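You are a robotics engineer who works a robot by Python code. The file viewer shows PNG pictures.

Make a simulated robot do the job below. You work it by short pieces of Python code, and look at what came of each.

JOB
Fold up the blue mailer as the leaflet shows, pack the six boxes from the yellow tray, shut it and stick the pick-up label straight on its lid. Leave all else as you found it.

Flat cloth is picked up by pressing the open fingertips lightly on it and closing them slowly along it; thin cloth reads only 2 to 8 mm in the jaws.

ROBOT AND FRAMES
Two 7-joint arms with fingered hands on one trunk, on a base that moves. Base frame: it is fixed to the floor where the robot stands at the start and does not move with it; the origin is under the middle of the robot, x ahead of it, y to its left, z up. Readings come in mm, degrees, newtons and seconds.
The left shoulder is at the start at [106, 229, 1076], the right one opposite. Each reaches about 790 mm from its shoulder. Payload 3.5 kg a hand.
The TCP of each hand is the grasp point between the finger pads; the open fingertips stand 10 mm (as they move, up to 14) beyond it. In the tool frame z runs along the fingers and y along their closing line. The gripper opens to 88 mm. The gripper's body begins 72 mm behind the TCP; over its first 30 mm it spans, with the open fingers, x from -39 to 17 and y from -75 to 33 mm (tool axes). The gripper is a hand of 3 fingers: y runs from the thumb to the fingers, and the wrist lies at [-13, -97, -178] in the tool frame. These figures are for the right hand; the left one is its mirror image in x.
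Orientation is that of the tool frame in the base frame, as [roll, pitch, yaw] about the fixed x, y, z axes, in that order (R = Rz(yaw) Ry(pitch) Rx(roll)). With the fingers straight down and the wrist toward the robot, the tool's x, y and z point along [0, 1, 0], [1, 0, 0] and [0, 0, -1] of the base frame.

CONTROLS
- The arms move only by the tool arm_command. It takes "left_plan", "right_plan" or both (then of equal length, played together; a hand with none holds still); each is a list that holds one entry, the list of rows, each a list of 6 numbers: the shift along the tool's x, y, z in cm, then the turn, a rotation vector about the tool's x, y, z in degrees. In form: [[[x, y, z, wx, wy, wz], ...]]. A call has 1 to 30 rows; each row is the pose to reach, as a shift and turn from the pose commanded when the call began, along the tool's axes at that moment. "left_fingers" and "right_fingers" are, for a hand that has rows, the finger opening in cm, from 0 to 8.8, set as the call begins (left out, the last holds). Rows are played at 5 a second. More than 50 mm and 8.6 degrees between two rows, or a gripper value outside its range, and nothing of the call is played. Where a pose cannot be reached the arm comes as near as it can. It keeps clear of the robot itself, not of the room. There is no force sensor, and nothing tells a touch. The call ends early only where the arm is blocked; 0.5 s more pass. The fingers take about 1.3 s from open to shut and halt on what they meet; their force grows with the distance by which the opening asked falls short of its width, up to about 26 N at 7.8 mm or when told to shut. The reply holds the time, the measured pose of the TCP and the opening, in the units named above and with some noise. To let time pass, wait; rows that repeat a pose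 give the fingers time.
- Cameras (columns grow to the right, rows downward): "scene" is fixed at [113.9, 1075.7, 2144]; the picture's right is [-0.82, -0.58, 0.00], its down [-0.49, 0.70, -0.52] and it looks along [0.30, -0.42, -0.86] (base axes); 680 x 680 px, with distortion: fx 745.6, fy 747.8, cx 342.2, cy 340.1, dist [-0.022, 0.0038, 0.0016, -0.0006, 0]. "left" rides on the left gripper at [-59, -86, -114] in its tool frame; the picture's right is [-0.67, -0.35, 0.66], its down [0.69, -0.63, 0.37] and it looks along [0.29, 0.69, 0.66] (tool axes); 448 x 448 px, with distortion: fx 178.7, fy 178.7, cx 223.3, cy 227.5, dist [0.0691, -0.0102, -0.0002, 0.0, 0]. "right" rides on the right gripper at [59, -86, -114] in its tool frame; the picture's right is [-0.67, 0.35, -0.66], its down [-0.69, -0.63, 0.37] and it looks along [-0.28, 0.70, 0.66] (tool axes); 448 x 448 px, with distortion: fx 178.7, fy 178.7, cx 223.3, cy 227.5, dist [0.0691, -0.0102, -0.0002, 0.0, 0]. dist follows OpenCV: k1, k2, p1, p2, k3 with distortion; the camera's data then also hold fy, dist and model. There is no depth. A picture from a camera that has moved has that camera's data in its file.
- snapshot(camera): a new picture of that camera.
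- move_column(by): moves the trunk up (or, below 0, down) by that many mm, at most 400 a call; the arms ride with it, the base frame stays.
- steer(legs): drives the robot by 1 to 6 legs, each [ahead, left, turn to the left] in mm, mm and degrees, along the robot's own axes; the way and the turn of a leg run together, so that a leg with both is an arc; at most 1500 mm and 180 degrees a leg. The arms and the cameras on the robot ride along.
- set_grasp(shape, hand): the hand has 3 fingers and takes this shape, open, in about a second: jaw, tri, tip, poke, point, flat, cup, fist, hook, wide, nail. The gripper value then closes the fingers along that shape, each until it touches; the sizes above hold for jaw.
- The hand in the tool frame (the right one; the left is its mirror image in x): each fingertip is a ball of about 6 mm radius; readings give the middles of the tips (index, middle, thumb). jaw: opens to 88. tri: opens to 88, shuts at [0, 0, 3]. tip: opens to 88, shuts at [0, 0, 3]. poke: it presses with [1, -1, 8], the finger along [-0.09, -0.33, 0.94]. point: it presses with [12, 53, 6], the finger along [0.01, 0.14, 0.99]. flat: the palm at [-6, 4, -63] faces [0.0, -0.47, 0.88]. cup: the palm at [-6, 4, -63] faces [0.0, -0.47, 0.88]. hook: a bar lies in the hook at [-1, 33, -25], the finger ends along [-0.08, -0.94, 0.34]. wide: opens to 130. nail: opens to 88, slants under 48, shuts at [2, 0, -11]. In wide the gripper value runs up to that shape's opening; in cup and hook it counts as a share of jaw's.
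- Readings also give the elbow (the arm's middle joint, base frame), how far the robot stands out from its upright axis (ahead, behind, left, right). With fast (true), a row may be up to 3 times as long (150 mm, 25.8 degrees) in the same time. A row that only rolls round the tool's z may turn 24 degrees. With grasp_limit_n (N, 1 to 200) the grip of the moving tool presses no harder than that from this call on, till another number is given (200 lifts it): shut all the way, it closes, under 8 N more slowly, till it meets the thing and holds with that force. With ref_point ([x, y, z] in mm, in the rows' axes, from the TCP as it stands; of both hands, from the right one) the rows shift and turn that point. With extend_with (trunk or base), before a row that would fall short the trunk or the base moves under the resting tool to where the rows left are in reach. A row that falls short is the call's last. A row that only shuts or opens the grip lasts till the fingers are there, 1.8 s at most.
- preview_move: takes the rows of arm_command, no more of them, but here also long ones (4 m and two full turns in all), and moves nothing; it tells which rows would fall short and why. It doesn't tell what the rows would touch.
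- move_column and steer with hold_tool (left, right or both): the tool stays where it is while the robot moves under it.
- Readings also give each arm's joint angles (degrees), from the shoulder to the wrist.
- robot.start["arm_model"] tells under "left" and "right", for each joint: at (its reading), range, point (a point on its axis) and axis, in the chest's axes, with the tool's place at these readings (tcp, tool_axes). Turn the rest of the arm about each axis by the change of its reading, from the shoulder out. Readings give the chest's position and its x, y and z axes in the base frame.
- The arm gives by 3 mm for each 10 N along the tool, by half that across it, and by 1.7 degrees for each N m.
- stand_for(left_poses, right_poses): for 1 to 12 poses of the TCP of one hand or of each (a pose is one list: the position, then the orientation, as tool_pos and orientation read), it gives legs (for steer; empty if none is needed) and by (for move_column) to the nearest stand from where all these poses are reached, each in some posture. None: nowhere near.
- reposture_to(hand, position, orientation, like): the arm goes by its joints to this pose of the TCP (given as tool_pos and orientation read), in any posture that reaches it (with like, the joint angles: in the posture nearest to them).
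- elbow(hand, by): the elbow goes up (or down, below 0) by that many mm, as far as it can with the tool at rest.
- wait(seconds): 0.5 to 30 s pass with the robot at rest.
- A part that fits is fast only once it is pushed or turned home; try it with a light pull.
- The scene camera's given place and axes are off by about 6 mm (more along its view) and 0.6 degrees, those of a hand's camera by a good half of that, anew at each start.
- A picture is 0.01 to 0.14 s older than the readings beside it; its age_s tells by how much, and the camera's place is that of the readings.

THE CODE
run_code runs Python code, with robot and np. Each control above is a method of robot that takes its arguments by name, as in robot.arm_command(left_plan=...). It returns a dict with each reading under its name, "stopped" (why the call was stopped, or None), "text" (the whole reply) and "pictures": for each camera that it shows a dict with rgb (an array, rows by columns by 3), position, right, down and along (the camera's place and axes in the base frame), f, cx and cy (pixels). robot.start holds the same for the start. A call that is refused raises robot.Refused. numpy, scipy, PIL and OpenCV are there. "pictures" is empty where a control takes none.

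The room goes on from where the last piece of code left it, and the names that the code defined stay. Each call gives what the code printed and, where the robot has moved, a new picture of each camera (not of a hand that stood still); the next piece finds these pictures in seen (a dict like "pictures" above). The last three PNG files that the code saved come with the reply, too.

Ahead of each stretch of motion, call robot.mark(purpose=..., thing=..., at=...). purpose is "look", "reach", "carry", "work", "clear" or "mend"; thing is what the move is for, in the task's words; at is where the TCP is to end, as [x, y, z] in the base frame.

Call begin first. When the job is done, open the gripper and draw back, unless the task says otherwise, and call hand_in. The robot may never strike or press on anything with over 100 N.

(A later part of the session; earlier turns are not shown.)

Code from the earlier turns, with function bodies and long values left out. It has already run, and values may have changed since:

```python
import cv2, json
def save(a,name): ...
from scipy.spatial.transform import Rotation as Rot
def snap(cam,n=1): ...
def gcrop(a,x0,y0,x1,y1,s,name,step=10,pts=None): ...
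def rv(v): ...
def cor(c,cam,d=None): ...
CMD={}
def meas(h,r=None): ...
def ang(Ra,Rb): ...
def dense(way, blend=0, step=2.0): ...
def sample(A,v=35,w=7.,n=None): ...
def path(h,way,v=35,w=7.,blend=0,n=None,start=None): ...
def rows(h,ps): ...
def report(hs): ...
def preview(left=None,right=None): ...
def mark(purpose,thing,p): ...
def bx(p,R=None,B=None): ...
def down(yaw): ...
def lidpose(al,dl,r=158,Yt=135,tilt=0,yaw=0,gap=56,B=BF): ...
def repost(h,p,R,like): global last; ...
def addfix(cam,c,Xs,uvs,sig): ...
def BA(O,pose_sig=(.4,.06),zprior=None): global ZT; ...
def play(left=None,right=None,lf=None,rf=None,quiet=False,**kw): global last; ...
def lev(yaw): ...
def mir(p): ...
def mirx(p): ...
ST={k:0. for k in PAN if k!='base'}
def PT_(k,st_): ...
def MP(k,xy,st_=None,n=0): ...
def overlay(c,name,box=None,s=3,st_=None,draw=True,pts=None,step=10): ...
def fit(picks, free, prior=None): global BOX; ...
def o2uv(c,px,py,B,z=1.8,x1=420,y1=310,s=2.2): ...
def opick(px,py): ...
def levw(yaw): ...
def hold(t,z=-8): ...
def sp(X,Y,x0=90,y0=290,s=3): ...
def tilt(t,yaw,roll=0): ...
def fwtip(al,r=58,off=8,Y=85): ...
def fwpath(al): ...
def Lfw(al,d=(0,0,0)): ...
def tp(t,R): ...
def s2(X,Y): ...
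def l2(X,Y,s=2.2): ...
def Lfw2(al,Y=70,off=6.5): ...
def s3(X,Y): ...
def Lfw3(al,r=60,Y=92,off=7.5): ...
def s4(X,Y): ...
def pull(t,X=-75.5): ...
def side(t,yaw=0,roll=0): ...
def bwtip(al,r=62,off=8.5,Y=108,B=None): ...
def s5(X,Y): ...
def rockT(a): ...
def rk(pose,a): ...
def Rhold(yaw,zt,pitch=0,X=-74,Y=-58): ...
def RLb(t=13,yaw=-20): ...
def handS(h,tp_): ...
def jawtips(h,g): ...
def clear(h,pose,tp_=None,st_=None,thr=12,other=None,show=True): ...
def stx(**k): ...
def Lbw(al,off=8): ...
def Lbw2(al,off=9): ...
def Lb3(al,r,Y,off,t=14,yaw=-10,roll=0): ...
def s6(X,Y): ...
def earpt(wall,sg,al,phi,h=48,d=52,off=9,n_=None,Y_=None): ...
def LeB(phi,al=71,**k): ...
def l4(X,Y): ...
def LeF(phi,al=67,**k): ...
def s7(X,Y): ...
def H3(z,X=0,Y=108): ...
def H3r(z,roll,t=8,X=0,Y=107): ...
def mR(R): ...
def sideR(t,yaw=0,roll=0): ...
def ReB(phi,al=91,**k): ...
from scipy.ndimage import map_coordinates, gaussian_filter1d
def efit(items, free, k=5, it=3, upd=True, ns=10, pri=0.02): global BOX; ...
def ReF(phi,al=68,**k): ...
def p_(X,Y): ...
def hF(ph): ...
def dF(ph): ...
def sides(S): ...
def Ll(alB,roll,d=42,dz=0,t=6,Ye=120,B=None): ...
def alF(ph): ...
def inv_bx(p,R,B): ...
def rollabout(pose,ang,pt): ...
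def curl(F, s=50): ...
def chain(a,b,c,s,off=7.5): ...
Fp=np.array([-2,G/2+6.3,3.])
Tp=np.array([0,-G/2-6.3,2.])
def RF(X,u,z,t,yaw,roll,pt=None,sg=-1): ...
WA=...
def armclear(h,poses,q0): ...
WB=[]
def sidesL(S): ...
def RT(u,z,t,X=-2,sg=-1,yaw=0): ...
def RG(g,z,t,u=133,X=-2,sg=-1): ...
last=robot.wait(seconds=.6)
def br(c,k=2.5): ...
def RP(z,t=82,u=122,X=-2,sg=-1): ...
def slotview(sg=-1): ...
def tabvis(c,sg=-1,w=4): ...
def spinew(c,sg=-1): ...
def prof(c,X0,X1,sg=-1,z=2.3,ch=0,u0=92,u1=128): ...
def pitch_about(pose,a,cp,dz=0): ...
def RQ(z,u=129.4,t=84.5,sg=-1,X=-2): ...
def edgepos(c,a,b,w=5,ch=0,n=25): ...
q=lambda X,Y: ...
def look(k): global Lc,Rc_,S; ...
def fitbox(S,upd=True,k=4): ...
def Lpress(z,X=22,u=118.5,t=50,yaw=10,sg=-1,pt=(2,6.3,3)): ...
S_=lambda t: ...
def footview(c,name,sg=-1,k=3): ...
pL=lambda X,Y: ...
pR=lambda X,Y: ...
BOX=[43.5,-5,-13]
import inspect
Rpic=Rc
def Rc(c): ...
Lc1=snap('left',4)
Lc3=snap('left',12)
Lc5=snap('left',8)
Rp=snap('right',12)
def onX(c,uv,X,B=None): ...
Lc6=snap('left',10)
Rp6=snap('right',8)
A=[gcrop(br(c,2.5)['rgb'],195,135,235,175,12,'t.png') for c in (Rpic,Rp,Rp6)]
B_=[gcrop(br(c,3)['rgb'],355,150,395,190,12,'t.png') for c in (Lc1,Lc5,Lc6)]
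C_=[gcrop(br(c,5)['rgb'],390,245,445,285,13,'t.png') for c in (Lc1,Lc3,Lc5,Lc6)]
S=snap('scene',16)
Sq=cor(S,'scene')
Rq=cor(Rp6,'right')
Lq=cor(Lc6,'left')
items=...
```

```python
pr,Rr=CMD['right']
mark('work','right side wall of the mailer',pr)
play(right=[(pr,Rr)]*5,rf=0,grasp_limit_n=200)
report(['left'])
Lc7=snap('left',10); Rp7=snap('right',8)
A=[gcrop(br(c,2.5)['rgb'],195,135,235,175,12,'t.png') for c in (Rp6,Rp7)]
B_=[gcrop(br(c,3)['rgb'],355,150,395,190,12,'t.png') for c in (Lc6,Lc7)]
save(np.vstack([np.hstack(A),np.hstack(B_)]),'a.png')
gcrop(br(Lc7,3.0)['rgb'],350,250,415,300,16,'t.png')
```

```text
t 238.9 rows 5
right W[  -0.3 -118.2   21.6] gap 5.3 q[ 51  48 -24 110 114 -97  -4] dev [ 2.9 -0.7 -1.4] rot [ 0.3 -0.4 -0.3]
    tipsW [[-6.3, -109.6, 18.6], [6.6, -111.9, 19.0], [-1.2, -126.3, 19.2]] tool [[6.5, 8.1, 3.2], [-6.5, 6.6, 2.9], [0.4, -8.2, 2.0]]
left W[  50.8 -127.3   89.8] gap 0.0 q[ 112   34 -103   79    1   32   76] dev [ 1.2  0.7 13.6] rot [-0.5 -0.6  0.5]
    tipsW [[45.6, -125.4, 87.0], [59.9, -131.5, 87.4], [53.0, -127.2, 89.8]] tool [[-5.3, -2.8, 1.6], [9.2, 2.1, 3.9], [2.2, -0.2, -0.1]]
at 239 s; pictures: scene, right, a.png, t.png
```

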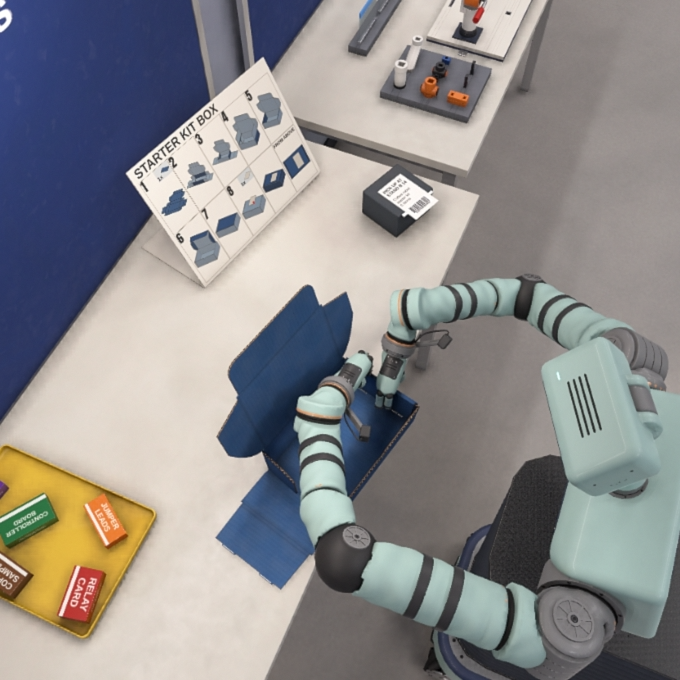

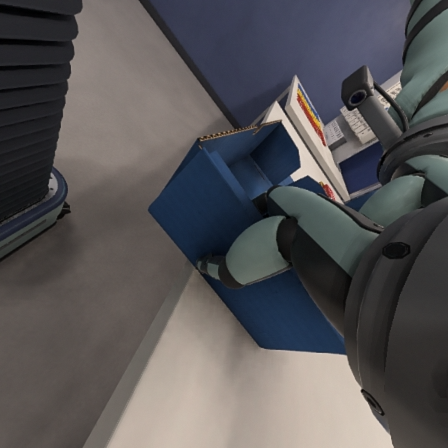

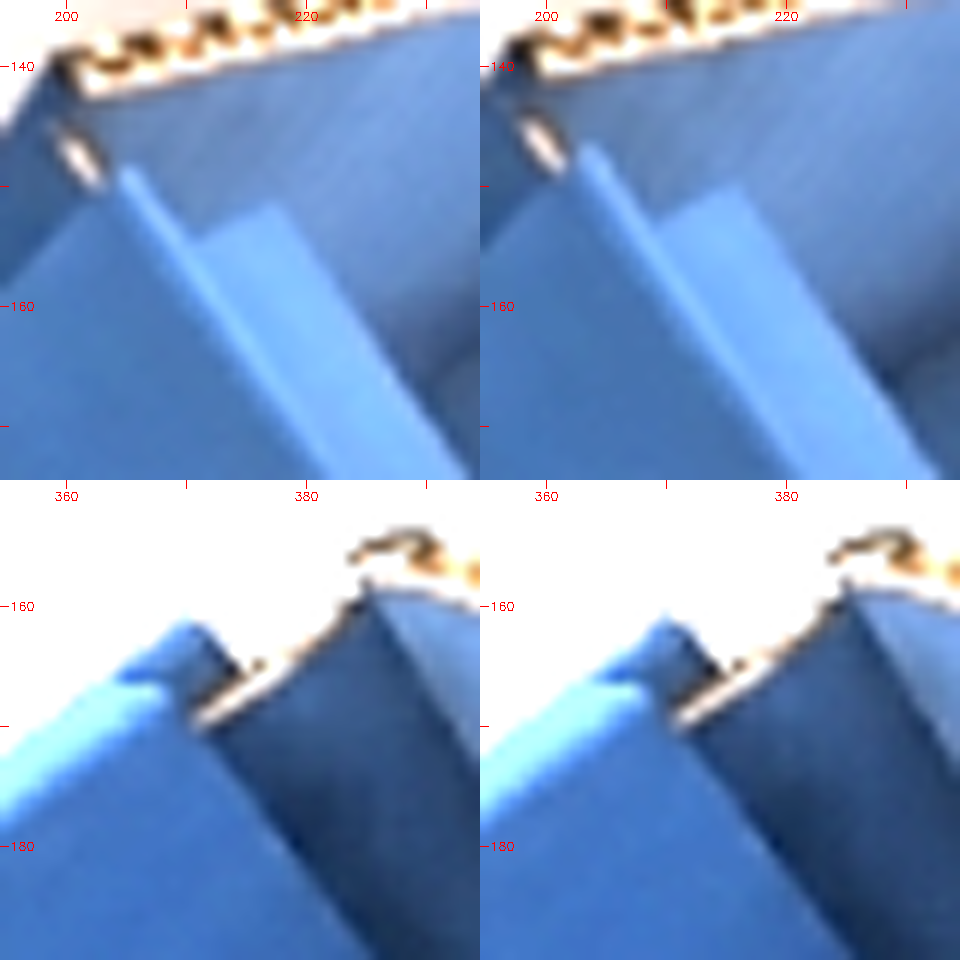

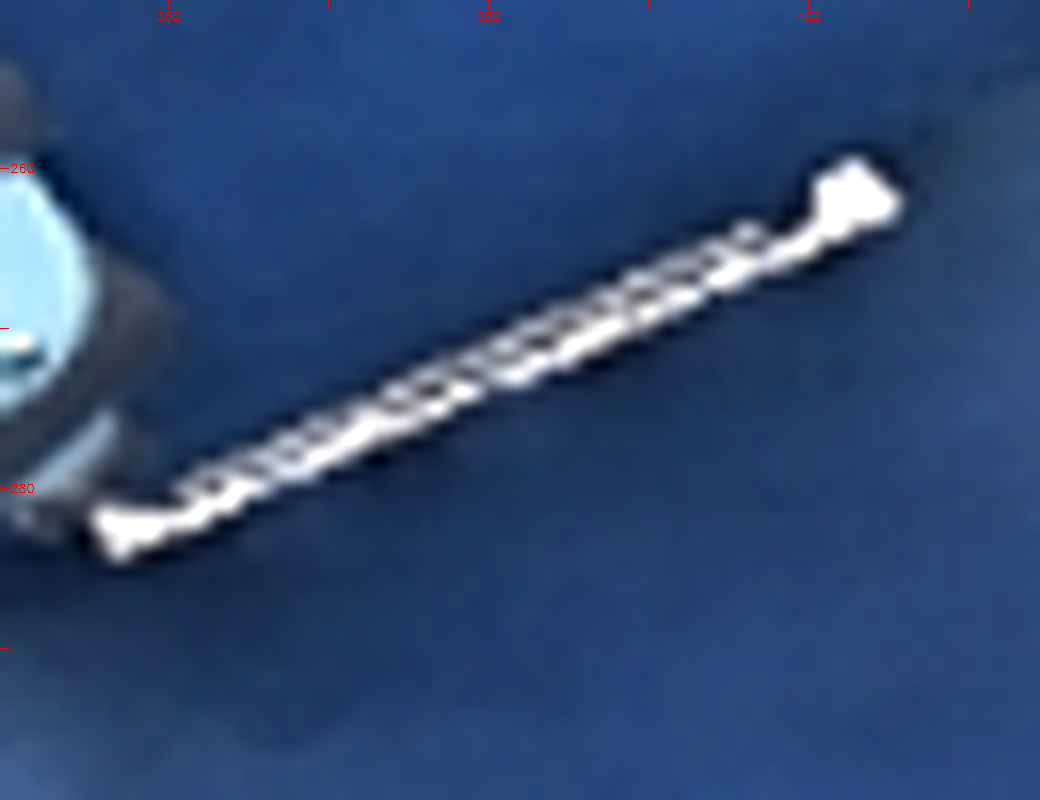

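```python
pr,Rr=CMD['right']
mark('work','right side wall of the mailer',pr)
play(right=[(pr,Rr)]*2,rf=22)
report(['left'])
Lc8=snap('left',12); Rp8=snap('right',8)
C_=[gcrop(br(c,3)['rgb'],360,250,420,290,12,'t.png') for c in (Lc5,Lc8)]
D_=[gcrop(br(c,3)['rgb'],255,300,315,340,12,'t.png') for c in (Lc5,Lc8)]
save(np.vstack([np.hstack(C_),np.hstack(D_)]),'t.png')
def stripe(c,a,b,w=4):
    a=np.array(a,float);b=np.array(b,float); uv=np.linspace(a,b,60); t=(b-a)/np.linalg.norm(b-a); nn=np.array([-t[1],t[0]]); ds=np.arange(-w,w+.01,.5)
    lin=(c['rgb'][...,0]/255.)**2.2*1000
    return map_coordinates(c['rgb'][...,0].astype(float),[uv[:,1,None]+nn[1]*ds,uv[:,0,None]+nn[0]*ds],order=1).mean(0).round()
print(stripe(Lc1,(372,287),(402,274))); print(stripe(Lc5,(375,283),(400,272.5))); print(stripe(Lc8,(372,276.5),(395,266.5)))
```

```text
t 240.3 rows 2
right W[  -2.1 -117.5   23.4] gap 21.1 q[ 51  48 -24 110 114 -97  -4] dev [1.2 0.1 0.4] rot [ 0.2 -0.5 -0.3]
    tipsW [[-6.6, -100.0, 21.2], [7.8, -100.7, 21.3], [-3.6, -135.7, 18.9]] tool [[5.6, 17.1, 2.8], [-8.9, 17.2, 2.8], [0.5, -18.5, 3.7]]
left W[  50.8 -127.1   89.5] gap 0.0 q[ 112   34 -103   79    1   32   76] dev [ 1.1  0.9 13.3] rot [-0.3 -0.6  0.5]
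    tipsW [[45.6, -125.2, 86.7], [59.8, -131.3, 87.1], [53.0, -127.0, 89.5]] tool [[-5.3, -2.8, 1.6], [9.2, 2.1, 3.9], [2.2, -0.2, -0.1]]
[11. 11. 10. 12. 23. 43. 59. 54. 35. 18.  9.  6.  7.  7.  8.  9.  9.]
[ 9.  9.  9.  9. 11. 20. 38. 53. 50. 32. 15.  8.  7.  8.  8.  8.  8.]
[ 9.  9.  9.  8.  8. 10. 19. 36. 46. 37. 20. 10.  8.  8.  9.  9.  9.]
at 240 s; pictures: scene, right, t.png
```

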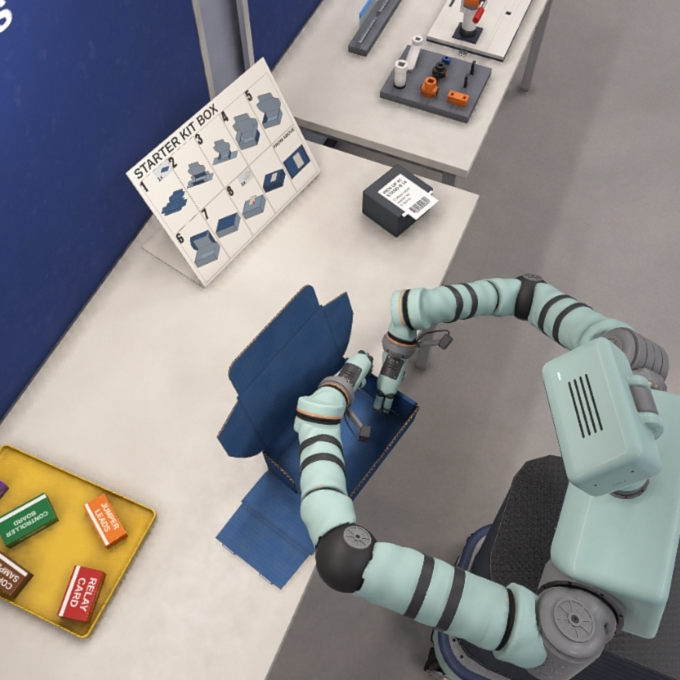

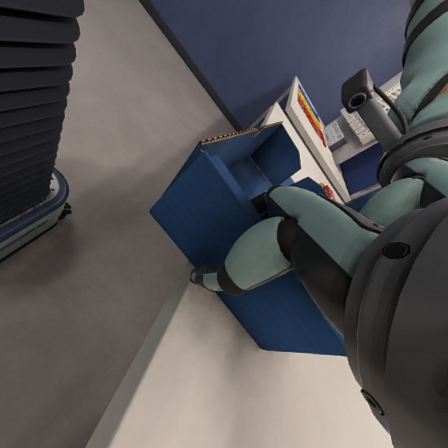

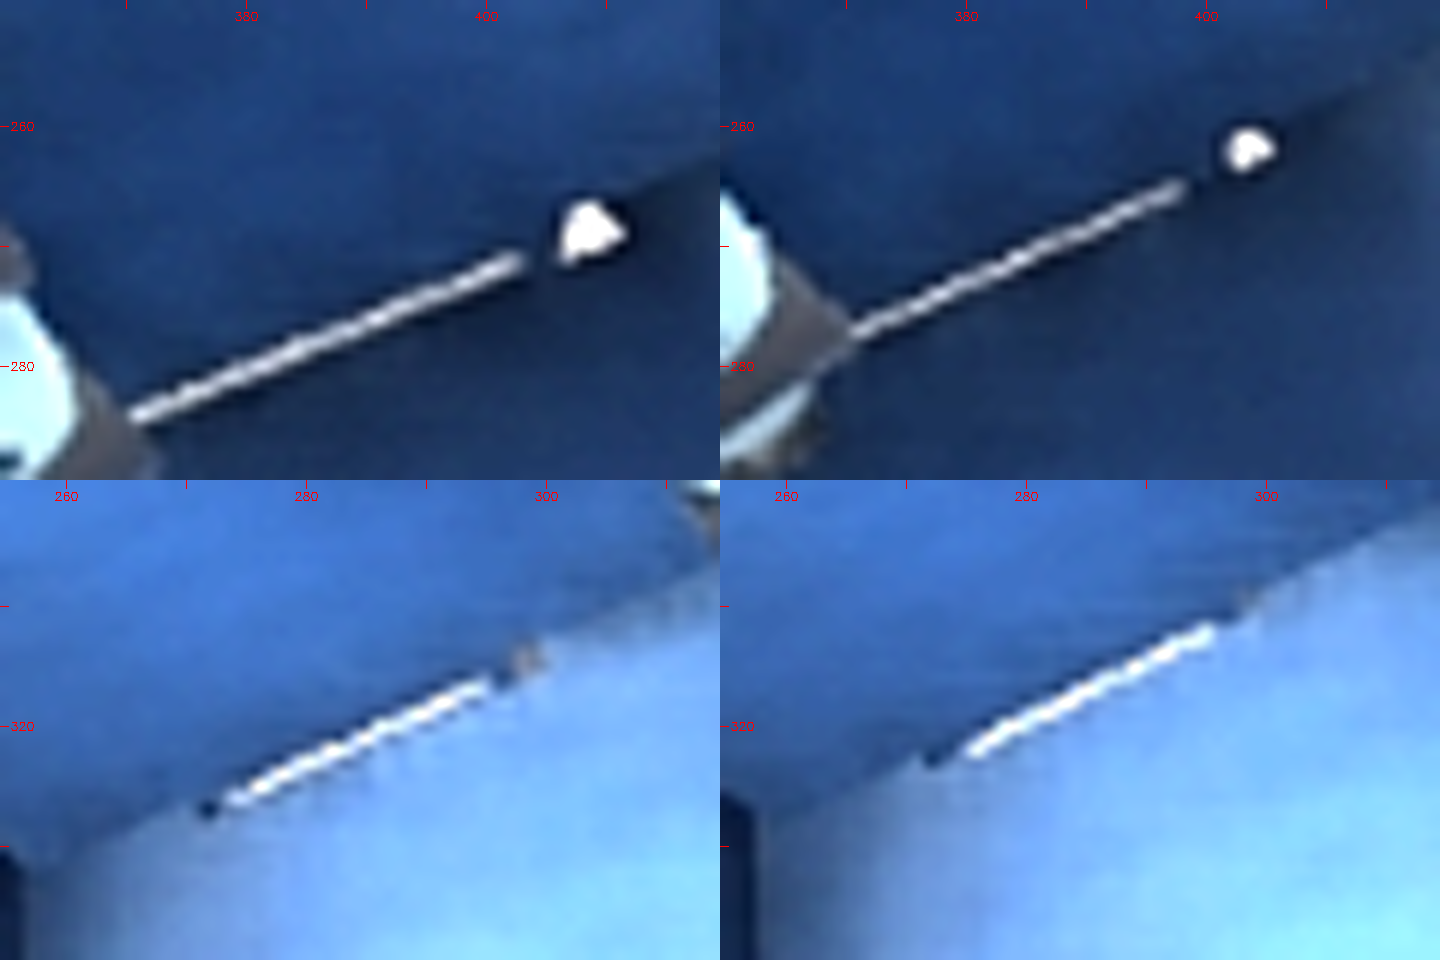

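```python
S2=snap('scene',16)
def shift(a,b,box):
    x0,y0,x1,y1=box; A=cv2.cvtColor(a['rgb'][y0:y1,x0:x1],cv2.COLOR_RGB2GRAY).astype(np.float32); B=cv2.cvtColor(b['rgb'][y0:y1,x0:x1],cv2.COLOR_RGB2GRAY).astype(np.float32)
    W=np.eye(2,3,dtype=np.float32); cv2.findTransformECC(A,B,W,cv2.MOTION_TRANSLATION,(3,100,1e-6),None,3); return W[:,2].round(2)
print('lid',shift(S,S2,(295,275,330,310)),'panel',shift(S,S2,(205,520,240,560)))
for nm,a,b in(('0-5',Rpic,Rp),('5-6',Rp,Rp6),('6-7',Rp6,Rp7),('7-8',Rp7,Rp8)):
    print(nm,'front top',shift(a,b,(194,128,222,144)),'outer corner',shift(a,b,(138,198,165,225)),'spine',shift(a,b,(209,146,228,162)),'FL ear',shift(a,b,(288,140,310,176)))
A=[gcrop(br(c,2.5)['rgb'],195,135,235,175,12,'t.png') for c in (Rpic,Rp,Rp8)]
B_=[gcrop(br(c,3)['rgb'],355,150,395,190,12,'t.png') for c in (Lc1,Lc5,Lc8)]
save(np.vstack([np.hstack(A),np.hstack(B_)]),'t.png')
```

```text
lid [0.35 0.33] panel [0.1  0.08]
0-5 front top [-2.3   1.02] outer corner [ 3.65 -2.14] spine [ 3.77 -1.14] FL ear [1.47 2.23]
5-6 front top [0.69 1.45] outer corner [-0.03  1.61] spine [0.54 1.82] FL ear [-0.08 -0.94]
6-7 front top [-1.88 -0.89] outer corner [-1.34 -1.01] spine [-1.47 -1.12] FL ear [-0.87 -0.85]
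7-8 front top [1.38 3.34] outer corner [1.53 1.85] spine [1.13 3.55] FL ear [0.4 1.3]
at 240 s; pictures: t.png
```

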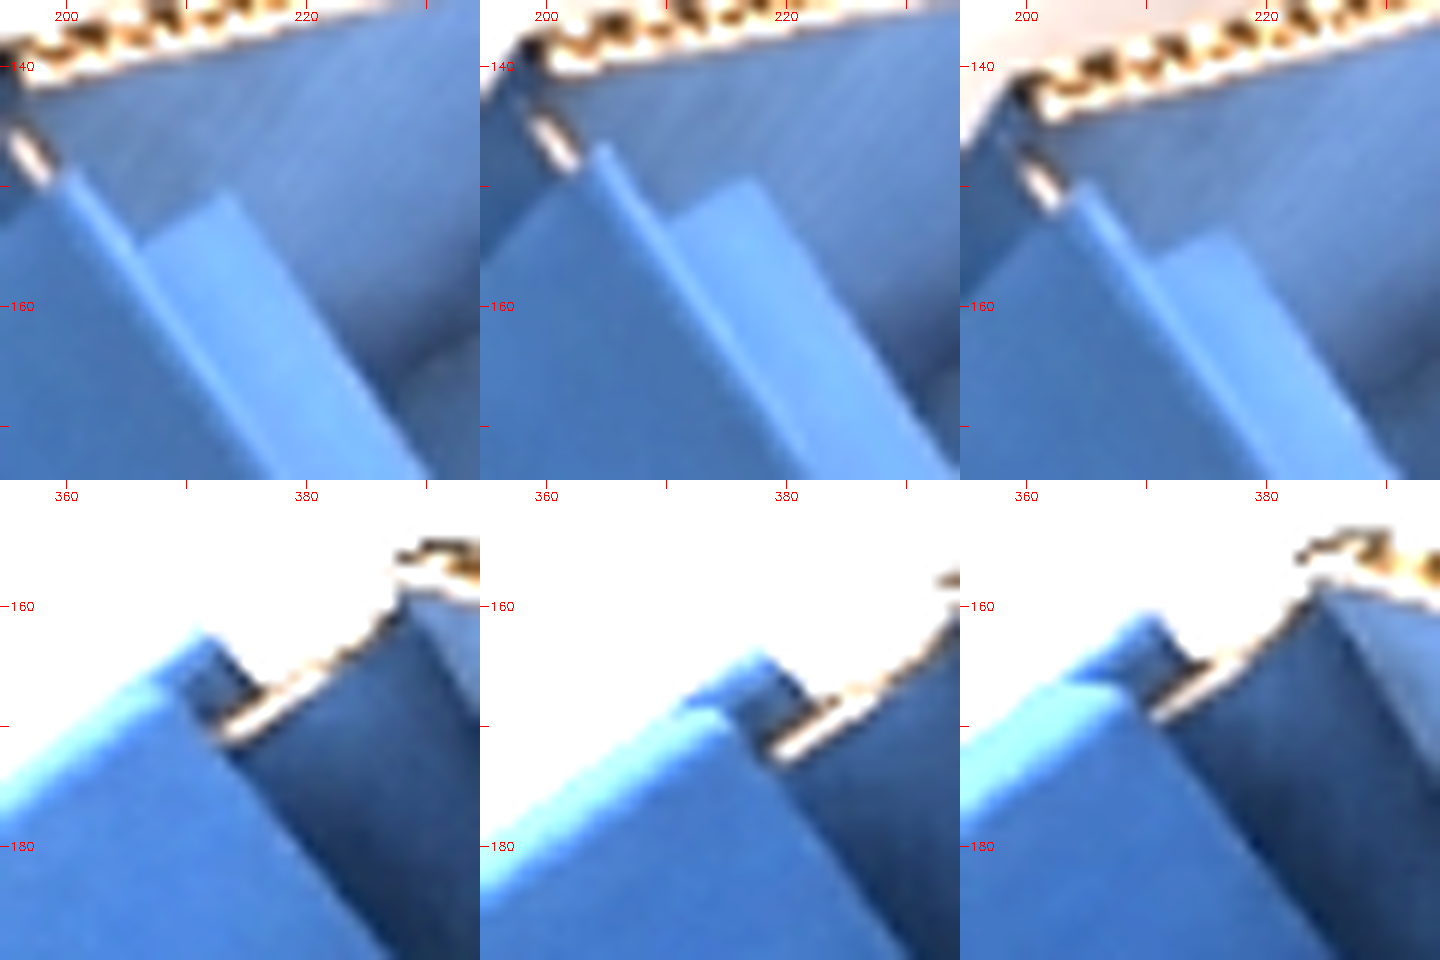

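```python
pr,Rr=CMD['right']; p,R=CMD['left']; p2=p+[0,0,-2.5]
mark('work','right side wall of the mailer',p2)
play(left=[(p2,R)]*4,right=[(pr,Rr)]*4,rf=0,grasp_limit_n=15)
Lc9=snap('left',8)
play(right=[(pr,Rr)]*2,rf=18)
report(['left'])
Lc10=snap('left',12); Rp10=snap('right',8)
C_=[gcrop(br(c,3)['rgb'],360,250,420,290,12,'t.png') for c in (Lc9,Lc10)]
D_=[gcrop(br(c,3)['rgb'],255,300,315,340,12,'t.png') for c in (Lc9,Lc10)]
save(np.vstack([np.hstack(C_),np.hstack(D_)]),'a.png')
print(stripe(Lc10,(372,276.5),(395,266.5)))
A=[gcrop(br(c,2.5)['rgb'],195,135,235,175,12,'t.png') for c in (Rp8,Rp10)]
B_=[gcrop(br(c,3)['rgb'],355,150,395,190,12,'t.png') for c in (Lc8,Lc10)]
save(np.vstack([np.hstack(A),np.hstack(B_)]),'t.png')
```

```text
t 241.6 rows 4
left W[  50.2 -126.2   88.4] gap 0.0 q[ 112   34 -103   79    1   32   76] dev [ 0.6  1.8 14.7] rot [-0.6 -0.8  0.6]
    tipsW [[45.0, -124.3, 85.5], [59.3, -130.3, 86.1], [52.2, -126.6, 88.2]] tool [[-5.3, -2.8, 1.6], [9.2, 2.1, 3.9], [2.0, 0.2, 0.3]]
right W[  -2.3 -117.4   23.2] gap 4.3 q[ 51  48 -24 110 114 -97  -4] dev [1.  0.2 0.2] rot [ 0.2 -0.5 -0.2]
    tipsW [[-6.3, -108.8, 19.7], [7.0, -110.7, 20.4], [-3.2, -126.3, 20.4]] tool [[4.5, 8.2, 3.7], [-8.9, 7.1, 3.1], [0.4, -9.0, 2.4]]
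t 242.9 rows 2
right W[  -2.3 -117.3   23.6] gap 17.0 q[ 51  48 -24 110 114 -97  -4] dev [1.  0.3 0.6] rot [ 0.2 -0.5 -0.2]
    tipsW [[-6.0, -102.2, 21.5], [7.8, -103.0, 21.0], [-3.0, -132.9, 19.7]] tool [[4.6, 14.8, 2.6], [-9.2, 14.8, 3.2], [-0.1, -15.7, 3.3]]
left W[  50.2 -126.1   88.4] gap 0.0 q[ 112   34 -103   79    1   32   76] dev [ 0.6  1.9 14.7] rot [-0.6 -0.8  0.6]
    tipsW [[45.1, -124.2, 85.5], [59.3, -130.2, 86.1], [52.2, -126.5, 88.2]] tool [[-5.3, -2.8, 1.6], [9.2, 2.1, 3.9], [2.0, 0.2, 0.3]]
[ 9.  9.  8.  9. 13. 25. 42. 45. 30. 14.  8.  7.  8.  8.  8.  8.  8.]
at 243 s; pictures: scene, right, a.png, t.png
```

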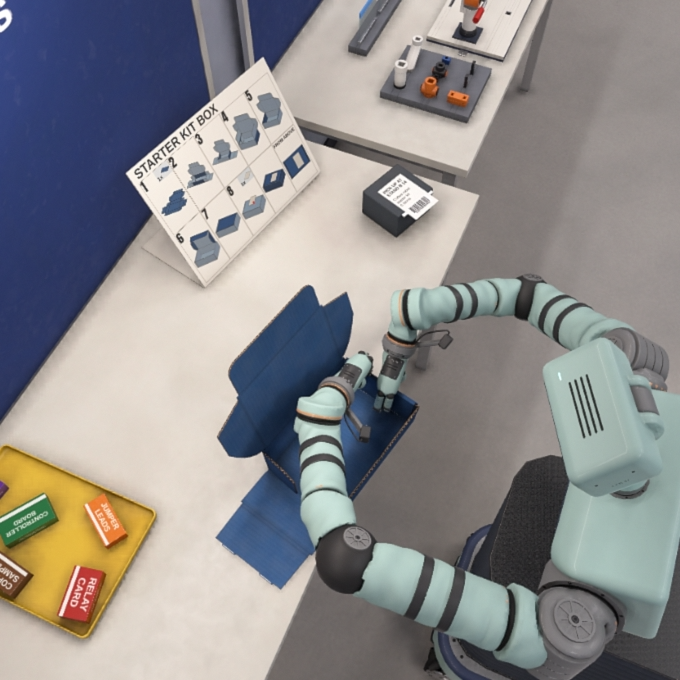

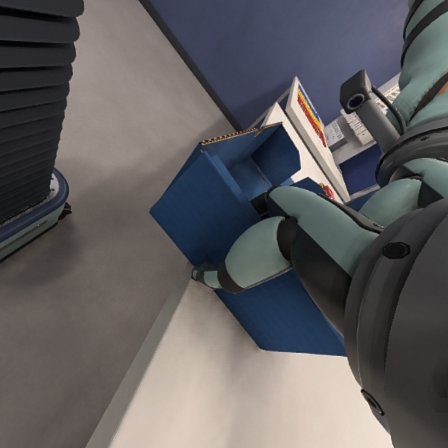

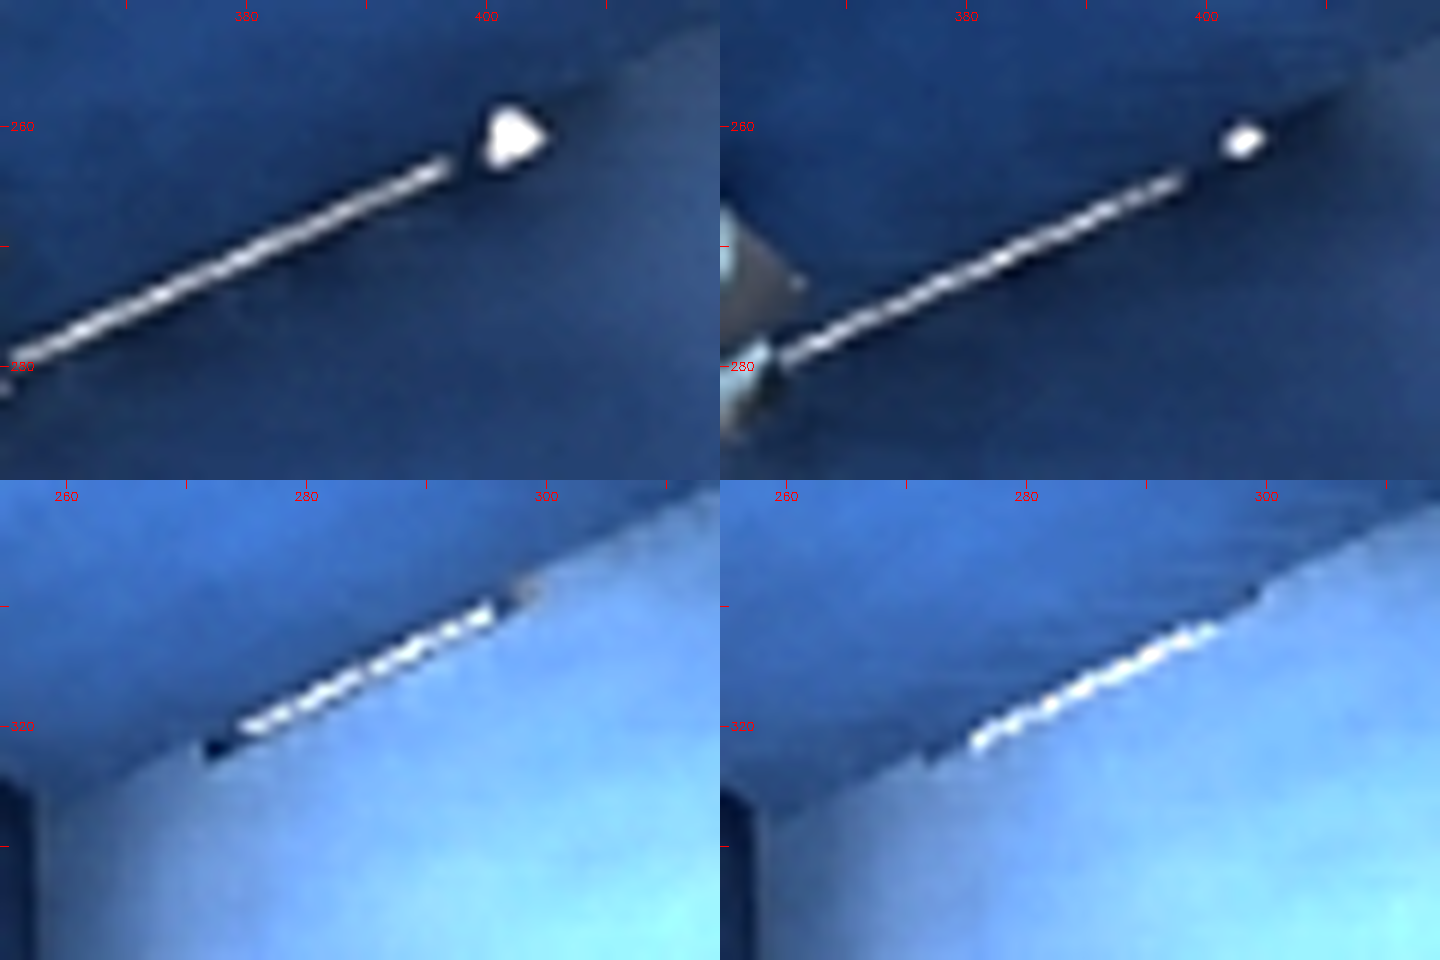

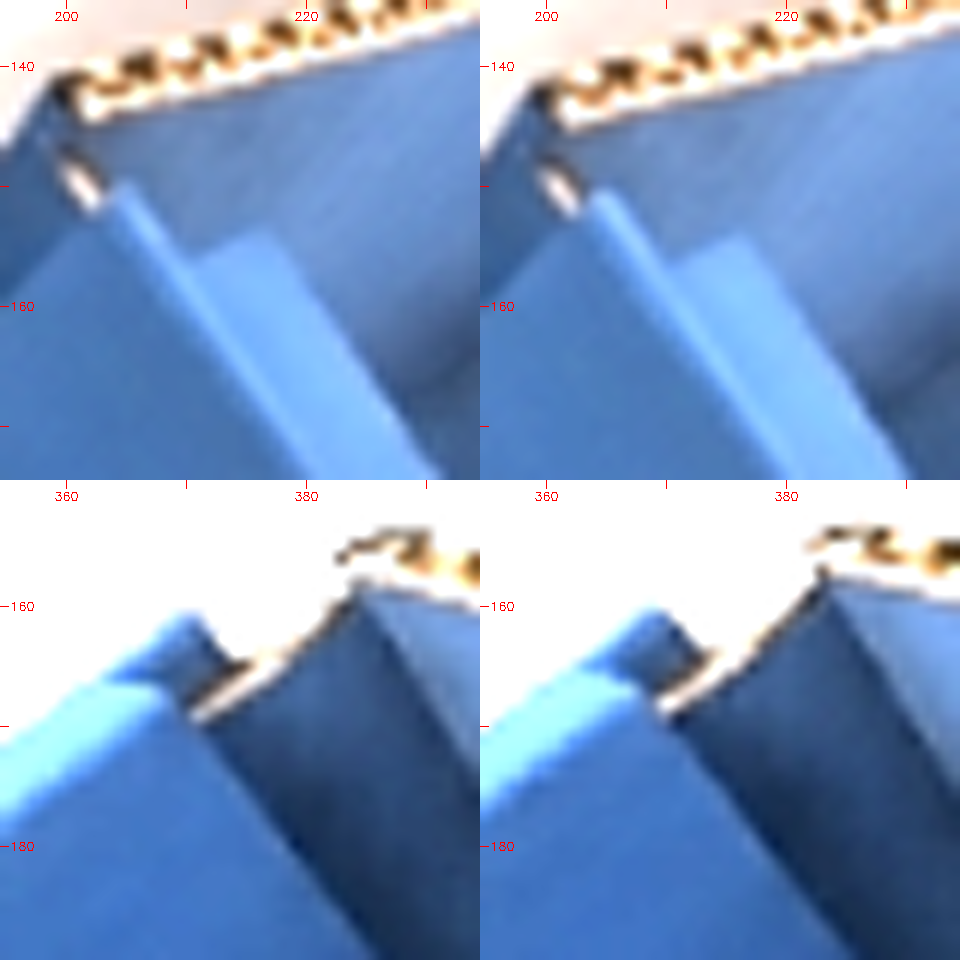

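```python
p,R=CMD['left']; inw=rv([0,0,BOX[2]])@np.array([0,1.,0])
p2=p+[0,0,24]+inw*3
mark('clear','right side wall of the mailer',p2)
play(left=[(p+[0,0,6],R),(p+[0,0,12],R),(p2,R)])
Lc11=snap('left',12); Rp11=snap('right',8)
a=footview(Lc10,None,k=3); b=footview(Lc11,None,k=3)
save(np.vstack([a,b]),'f.png')
A=[gcrop(br(c,2.5)['rgb'],195,135,235,175,12,'t.png') for c in (Rpic,Rp10,Rp11)]
save(np.hstack(A),'a.png')
gcrop(br(Lc11,3)['rgb'],340,235,430,295,12,'t.png')
```

```text
t 244.1 rows 3
left W[  50.2 -124.6   99.7] gap 0.0 q[ 115   35 -104   80    2   32   78] dev [-0.2  0.6  2. ] rot [0.2 0.1 0.4]
    tipsW [[45.5, -125.7, 96.3], [59.2, -128.7, 97.2], [52.9, -124.8, 98.9]] tool [[-4.6, -0.3, 3.6], [9.2, 2.1, 3.9], [2.8, -0.2, 0.7]]
at 244 s; pictures: scene, left, f.png, a.png, t.png
```

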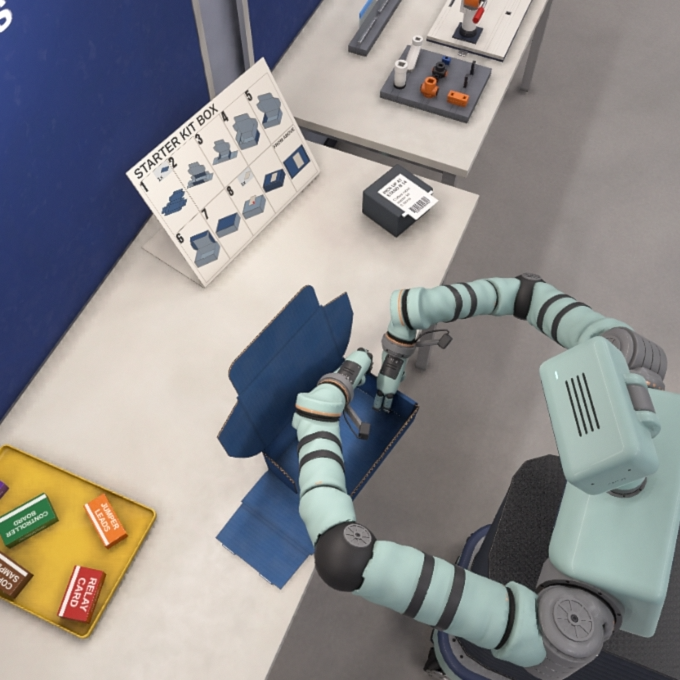

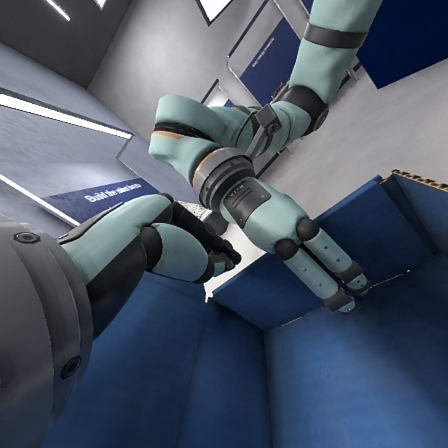

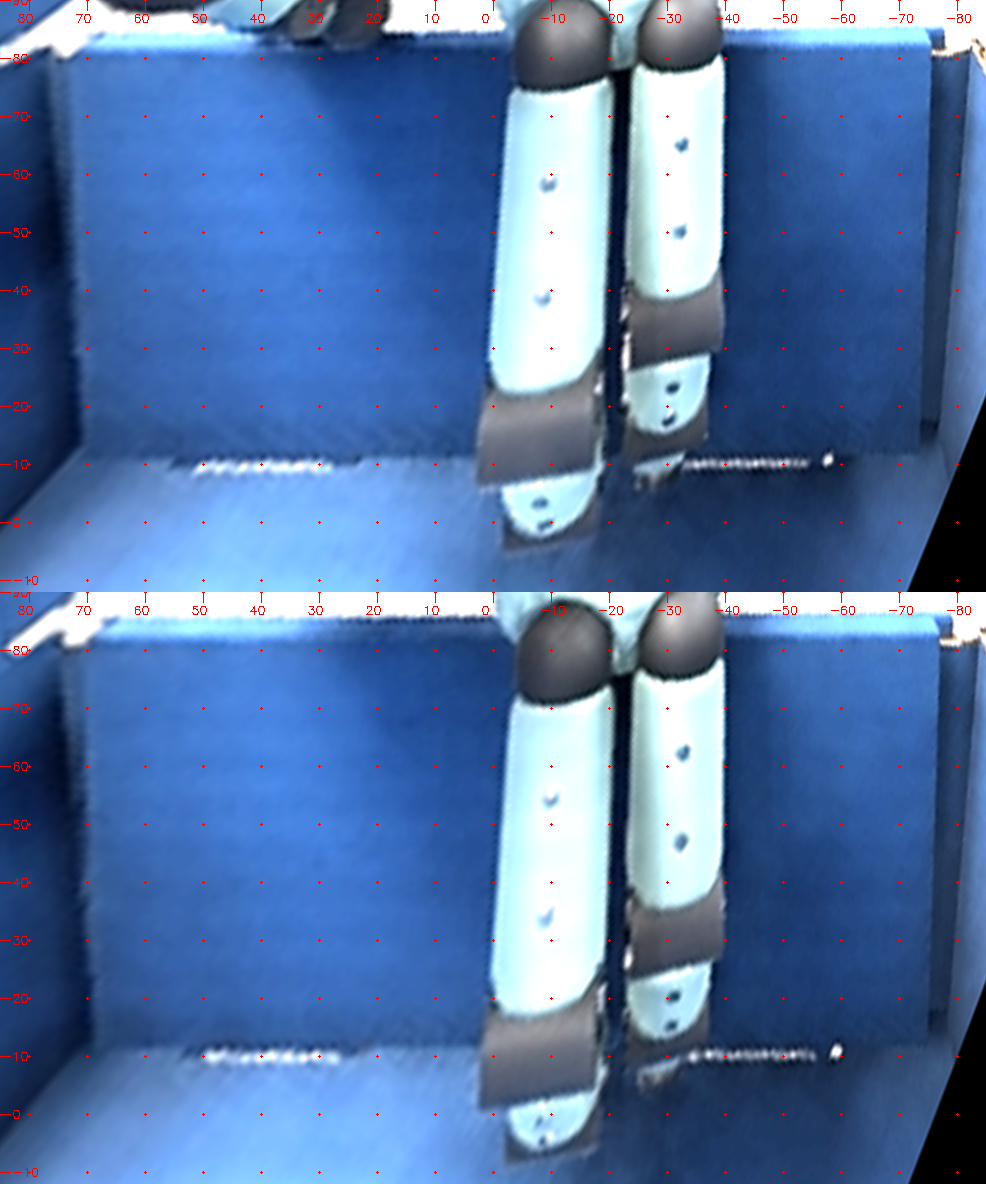

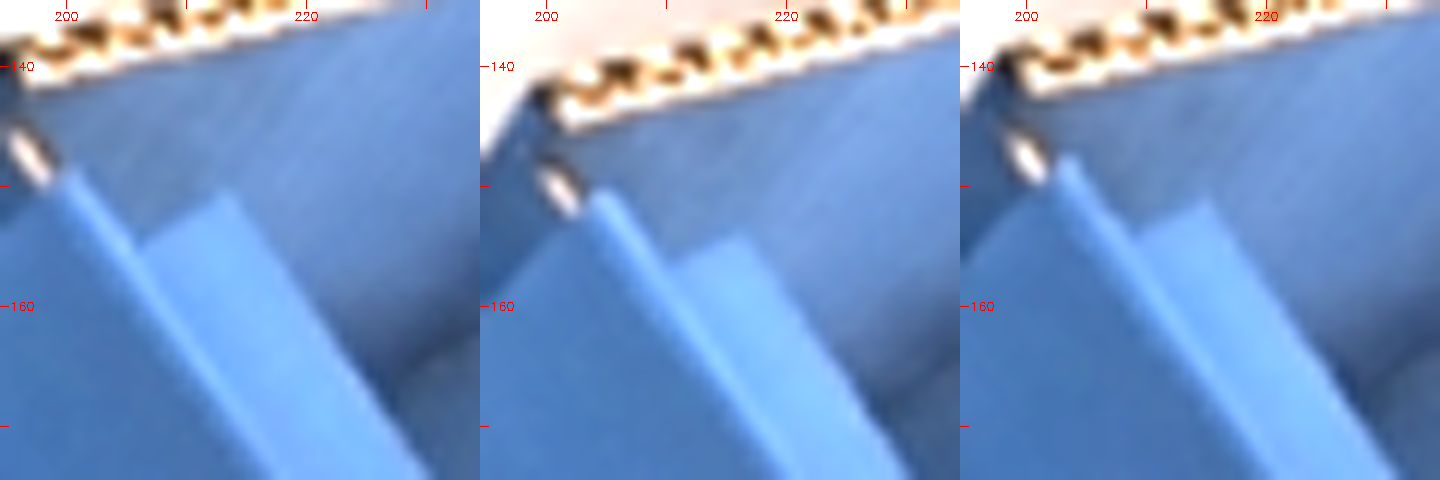

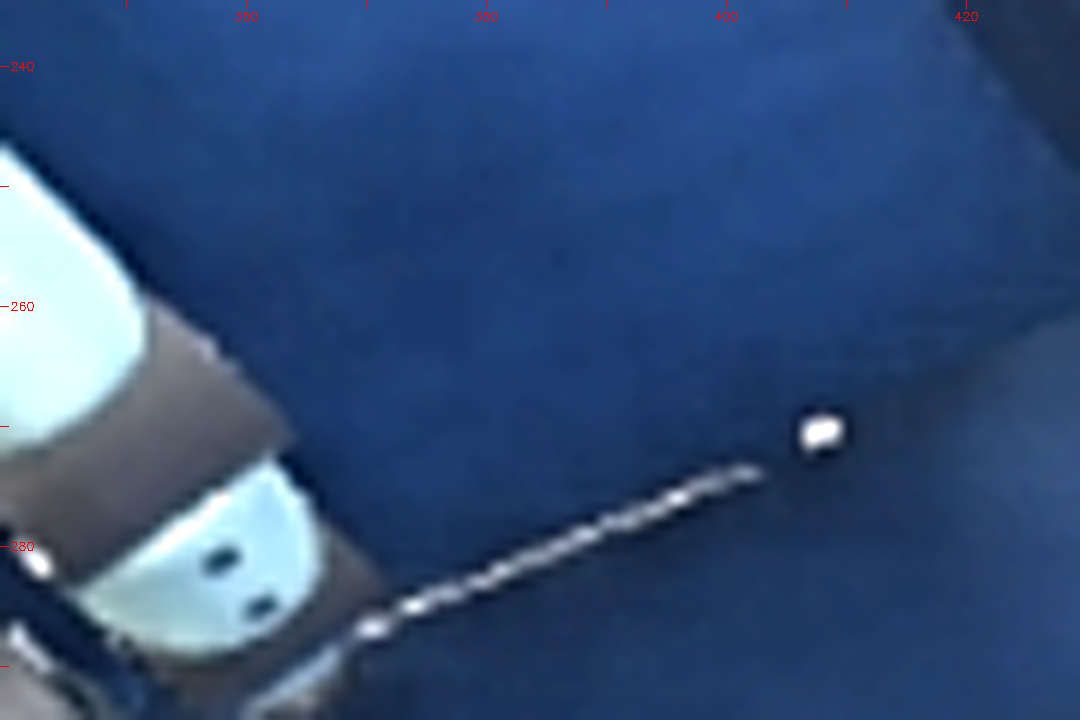

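```python
B_now=list(BOX); BOX=[0,0,0]
p0,R0=RF(-55,255,-27,8,20,40); pA,RA=WA[-1]
th=Rot.from_matrix(RA@R0.T).as_rotvec(degrees=True); Bold=[*(pA-rv([0,0,th[2]])@p0)[:2],th[2]]; print(th,Bold)
BOX=B_now
WBb=[inv_bx(p,R,Bold) for p,R in WB]; WAb=[inv_bx(p,R,Bold) for p,R in WA]
for p,R in WAb+WBb:
    print('F',(p+R@Fp).round(),'T',(p+R@Tp).round(),'z',R[:,2].round(2),'y',R[:,1].round(2))
ST.update(sR=90,iR=90,oR=90,front=85,back=85,eBL=80,y=-3,x=47.5); BOX=[ST['x'],ST['y'],ST['th']]
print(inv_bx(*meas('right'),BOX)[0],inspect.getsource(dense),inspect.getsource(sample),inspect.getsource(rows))
```

```text
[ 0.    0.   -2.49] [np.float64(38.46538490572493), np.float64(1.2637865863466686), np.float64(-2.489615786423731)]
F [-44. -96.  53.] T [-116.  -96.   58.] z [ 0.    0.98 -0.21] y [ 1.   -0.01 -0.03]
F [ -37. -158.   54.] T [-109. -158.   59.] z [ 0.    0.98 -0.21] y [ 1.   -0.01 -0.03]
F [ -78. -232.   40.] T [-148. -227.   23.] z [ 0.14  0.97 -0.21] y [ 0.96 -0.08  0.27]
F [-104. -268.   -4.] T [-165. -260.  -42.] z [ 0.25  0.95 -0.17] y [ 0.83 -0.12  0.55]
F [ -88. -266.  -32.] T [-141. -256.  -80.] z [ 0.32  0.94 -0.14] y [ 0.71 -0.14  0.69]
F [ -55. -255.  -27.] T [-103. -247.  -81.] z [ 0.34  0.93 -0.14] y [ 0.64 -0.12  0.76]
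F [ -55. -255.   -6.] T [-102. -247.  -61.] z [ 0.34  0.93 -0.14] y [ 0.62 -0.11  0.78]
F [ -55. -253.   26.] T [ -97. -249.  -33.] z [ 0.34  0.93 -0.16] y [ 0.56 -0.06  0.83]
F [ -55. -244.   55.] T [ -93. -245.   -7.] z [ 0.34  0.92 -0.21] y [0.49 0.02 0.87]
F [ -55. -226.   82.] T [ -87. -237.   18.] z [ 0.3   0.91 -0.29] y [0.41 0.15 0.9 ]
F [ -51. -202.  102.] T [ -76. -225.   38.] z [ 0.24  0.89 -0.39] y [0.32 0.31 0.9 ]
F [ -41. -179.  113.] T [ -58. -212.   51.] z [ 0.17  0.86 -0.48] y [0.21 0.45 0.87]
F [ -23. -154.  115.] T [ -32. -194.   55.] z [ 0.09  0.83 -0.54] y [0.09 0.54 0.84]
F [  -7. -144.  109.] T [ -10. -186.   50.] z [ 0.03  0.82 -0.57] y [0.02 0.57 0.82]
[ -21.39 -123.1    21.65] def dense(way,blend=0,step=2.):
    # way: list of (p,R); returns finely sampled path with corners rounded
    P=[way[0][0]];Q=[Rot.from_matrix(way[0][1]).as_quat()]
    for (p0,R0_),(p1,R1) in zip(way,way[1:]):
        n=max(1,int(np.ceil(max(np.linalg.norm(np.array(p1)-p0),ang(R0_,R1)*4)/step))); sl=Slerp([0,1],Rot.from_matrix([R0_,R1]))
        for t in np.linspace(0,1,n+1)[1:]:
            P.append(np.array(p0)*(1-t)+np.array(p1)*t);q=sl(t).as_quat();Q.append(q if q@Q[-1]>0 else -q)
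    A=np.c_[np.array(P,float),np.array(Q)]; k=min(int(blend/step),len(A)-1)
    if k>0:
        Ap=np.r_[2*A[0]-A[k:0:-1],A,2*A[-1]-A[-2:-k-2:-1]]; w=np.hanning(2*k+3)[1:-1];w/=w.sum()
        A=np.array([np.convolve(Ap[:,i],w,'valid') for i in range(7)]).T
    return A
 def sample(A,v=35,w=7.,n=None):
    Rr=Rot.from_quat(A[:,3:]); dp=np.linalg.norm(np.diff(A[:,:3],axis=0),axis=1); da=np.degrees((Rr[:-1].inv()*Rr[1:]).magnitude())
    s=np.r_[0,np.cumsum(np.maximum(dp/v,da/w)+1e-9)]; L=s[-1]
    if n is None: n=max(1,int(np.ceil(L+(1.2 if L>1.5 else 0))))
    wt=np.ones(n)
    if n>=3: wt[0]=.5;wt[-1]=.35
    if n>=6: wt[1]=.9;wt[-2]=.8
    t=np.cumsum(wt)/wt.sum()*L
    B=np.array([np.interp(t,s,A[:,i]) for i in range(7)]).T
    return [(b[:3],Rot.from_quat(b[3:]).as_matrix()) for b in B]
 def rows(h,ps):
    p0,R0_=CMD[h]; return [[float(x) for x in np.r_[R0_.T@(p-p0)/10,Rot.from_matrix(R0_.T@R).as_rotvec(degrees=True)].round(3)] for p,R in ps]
at 244 s; pictures: none, as the robot has not moved
```

```python
def mir(pose): p,R=pose; return p*[1,-1,1],mR(R)
Bt=[38,-2,2.5]
pr,Rr=CMD['right']; qb,Qb=inv_bx(pr,Rr,BOX)
pR1,RR1=bx(qb,Qb,Bt); RR1=rv([0,0,2.0])@RR1
Rrows=[(pr,Rr)]*3+path('right',[(pR1,RR1)],v=6,w=2.2)
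pl,Rl=CMD['left']
def Lw(i,dz=0): p,R=mir(WAb[i]); return bx(p+[0,0,dz],R,Bt)
wayL=[(np.array([40,-60,128.]),tilt(55,-92,0)),(np.array([0,120,150.]),mR(tilt(28,86,35))),Lw(2,45),Lw(3)]
Lrows=path('left',wayL,v=38,w=7,blend=40)
print(len(Rrows),len(Lrows))
preview(left=Lrows,right=(Rrows+[Rrows[-1]]*30)[:len(Lrows)])
for i,ps in enumerate(Lrows):
    f=np.clip((i-2)/(len(Rrows)-3),0,1); s_=stx(**{k:(1-f)*ST[k]+f*v for k,v in zip(('x','y','th'),Bt)})
    print(i,ps[0].round(),end=''); clear('left',ps,60 if i>2 else 20,s_,thr=20,other=('right',Rrows[min(i,len(Rrows)-1)]))
print(armclear('left',Lrows[::3]+Lrows[-1:],np.array(last['left_joint angles'])))
```

```text
13 19
every row is in reach
0 [  48. -108.  106.]    idxT-OTHER palm 14
1 [ 43. -78. 120.]    idxT-OTHER palm 25
2 [ 36. -44. 130.]    
3 [ 30. -17. 133.]    
4 [ 25.   9. 136.]    
5 [ 19.  36. 140.]    
6 [ 13.  62. 143.]    
7 [  7.  88. 146.]    
8 [  0. 114. 147.]    
9 [-11. 133. 141.]    
10 [-24. 150. 130.]    
11 [-38. 166. 118.]    
12 [-51. 182. 107.]    
13 [-64. 198.  96.]    
14 [-78. 216.  83.]    
15 [-91. 233.  53.]    
16 [-100.  244.   18.]    
17 [-106.  254.  -10.]    mid-iL 14, midT-iL 15
18 [-109.  258.  -22.]    mid-iL 18
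[190, 190, 171, 157, 156, 181, 196, 196]
at 244 s; pictures: scene
```

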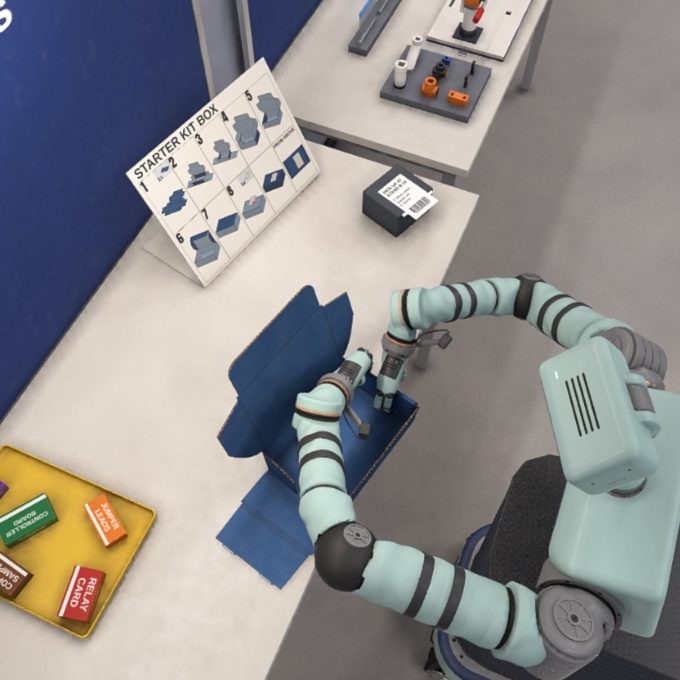

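```python
wayL=[(np.array([40,-60,128.]),tilt(55,-92,0)),(np.array([0,120,150.]),mR(tilt(28,86,35))),Lw(2,45),((Lw(2)[0]*.7+Lw(3)[0]*.3),Lw(2)[1])]
Lrows=path('left',wayL,v=38,w=7,blend=40)
mark('reach','left side wall of the mailer',Lrows[-1][0])
play(left=Lrows,right=Rrows,lf=60,rf=0,grasp_limit_n=22)
S=cor(snap('scene',6),'scene'); Rq=cor(snap('right',4),'right'); Lq=cor(snap('left',4),'left')
ST.update(x=38,y=-2,th=2.5); BOX=[38,-2,2.5]
overlay(br(S,1.5),'s.png',(200,270,460,640),3.2)
```

```text
t 249.2 rows 18
left W[-94.2 234.   16.7] gap 57.9 q[ 30  94 -70 125  55  55  43] dev [-1.4 -0.4  0.3] rot [-0.2  0.2  0. ]
    tipsW [[-60.3, 233.9, 30.0], [-57.0, 236.7, 16.9], [-128.7, 227.6, 6.1]] tool [[-4.8, 35.9, 3.4], [9.0, 36.0, 4.0], [0.4, -36.6, 2.2]]
right W[  20.7 -127.1   22.5] gap 2.2 q[  59   46  -28   96  129 -108  -20] dev [ 0.8 -1.1 -0.5] rot [-0.1 -0.2 -0.3]
    tipsW [[15.3, -120.4, 19.6], [27.5, -117.9, 19.5], [22.7, -135.1, 19.4]] tool [[3.7, 7.7, 3.1], [-8.8, 7.1, 3.2], [0.1, -8.4, 2.8]]
at 249 s; pictures: scene, right, left, s.png
```

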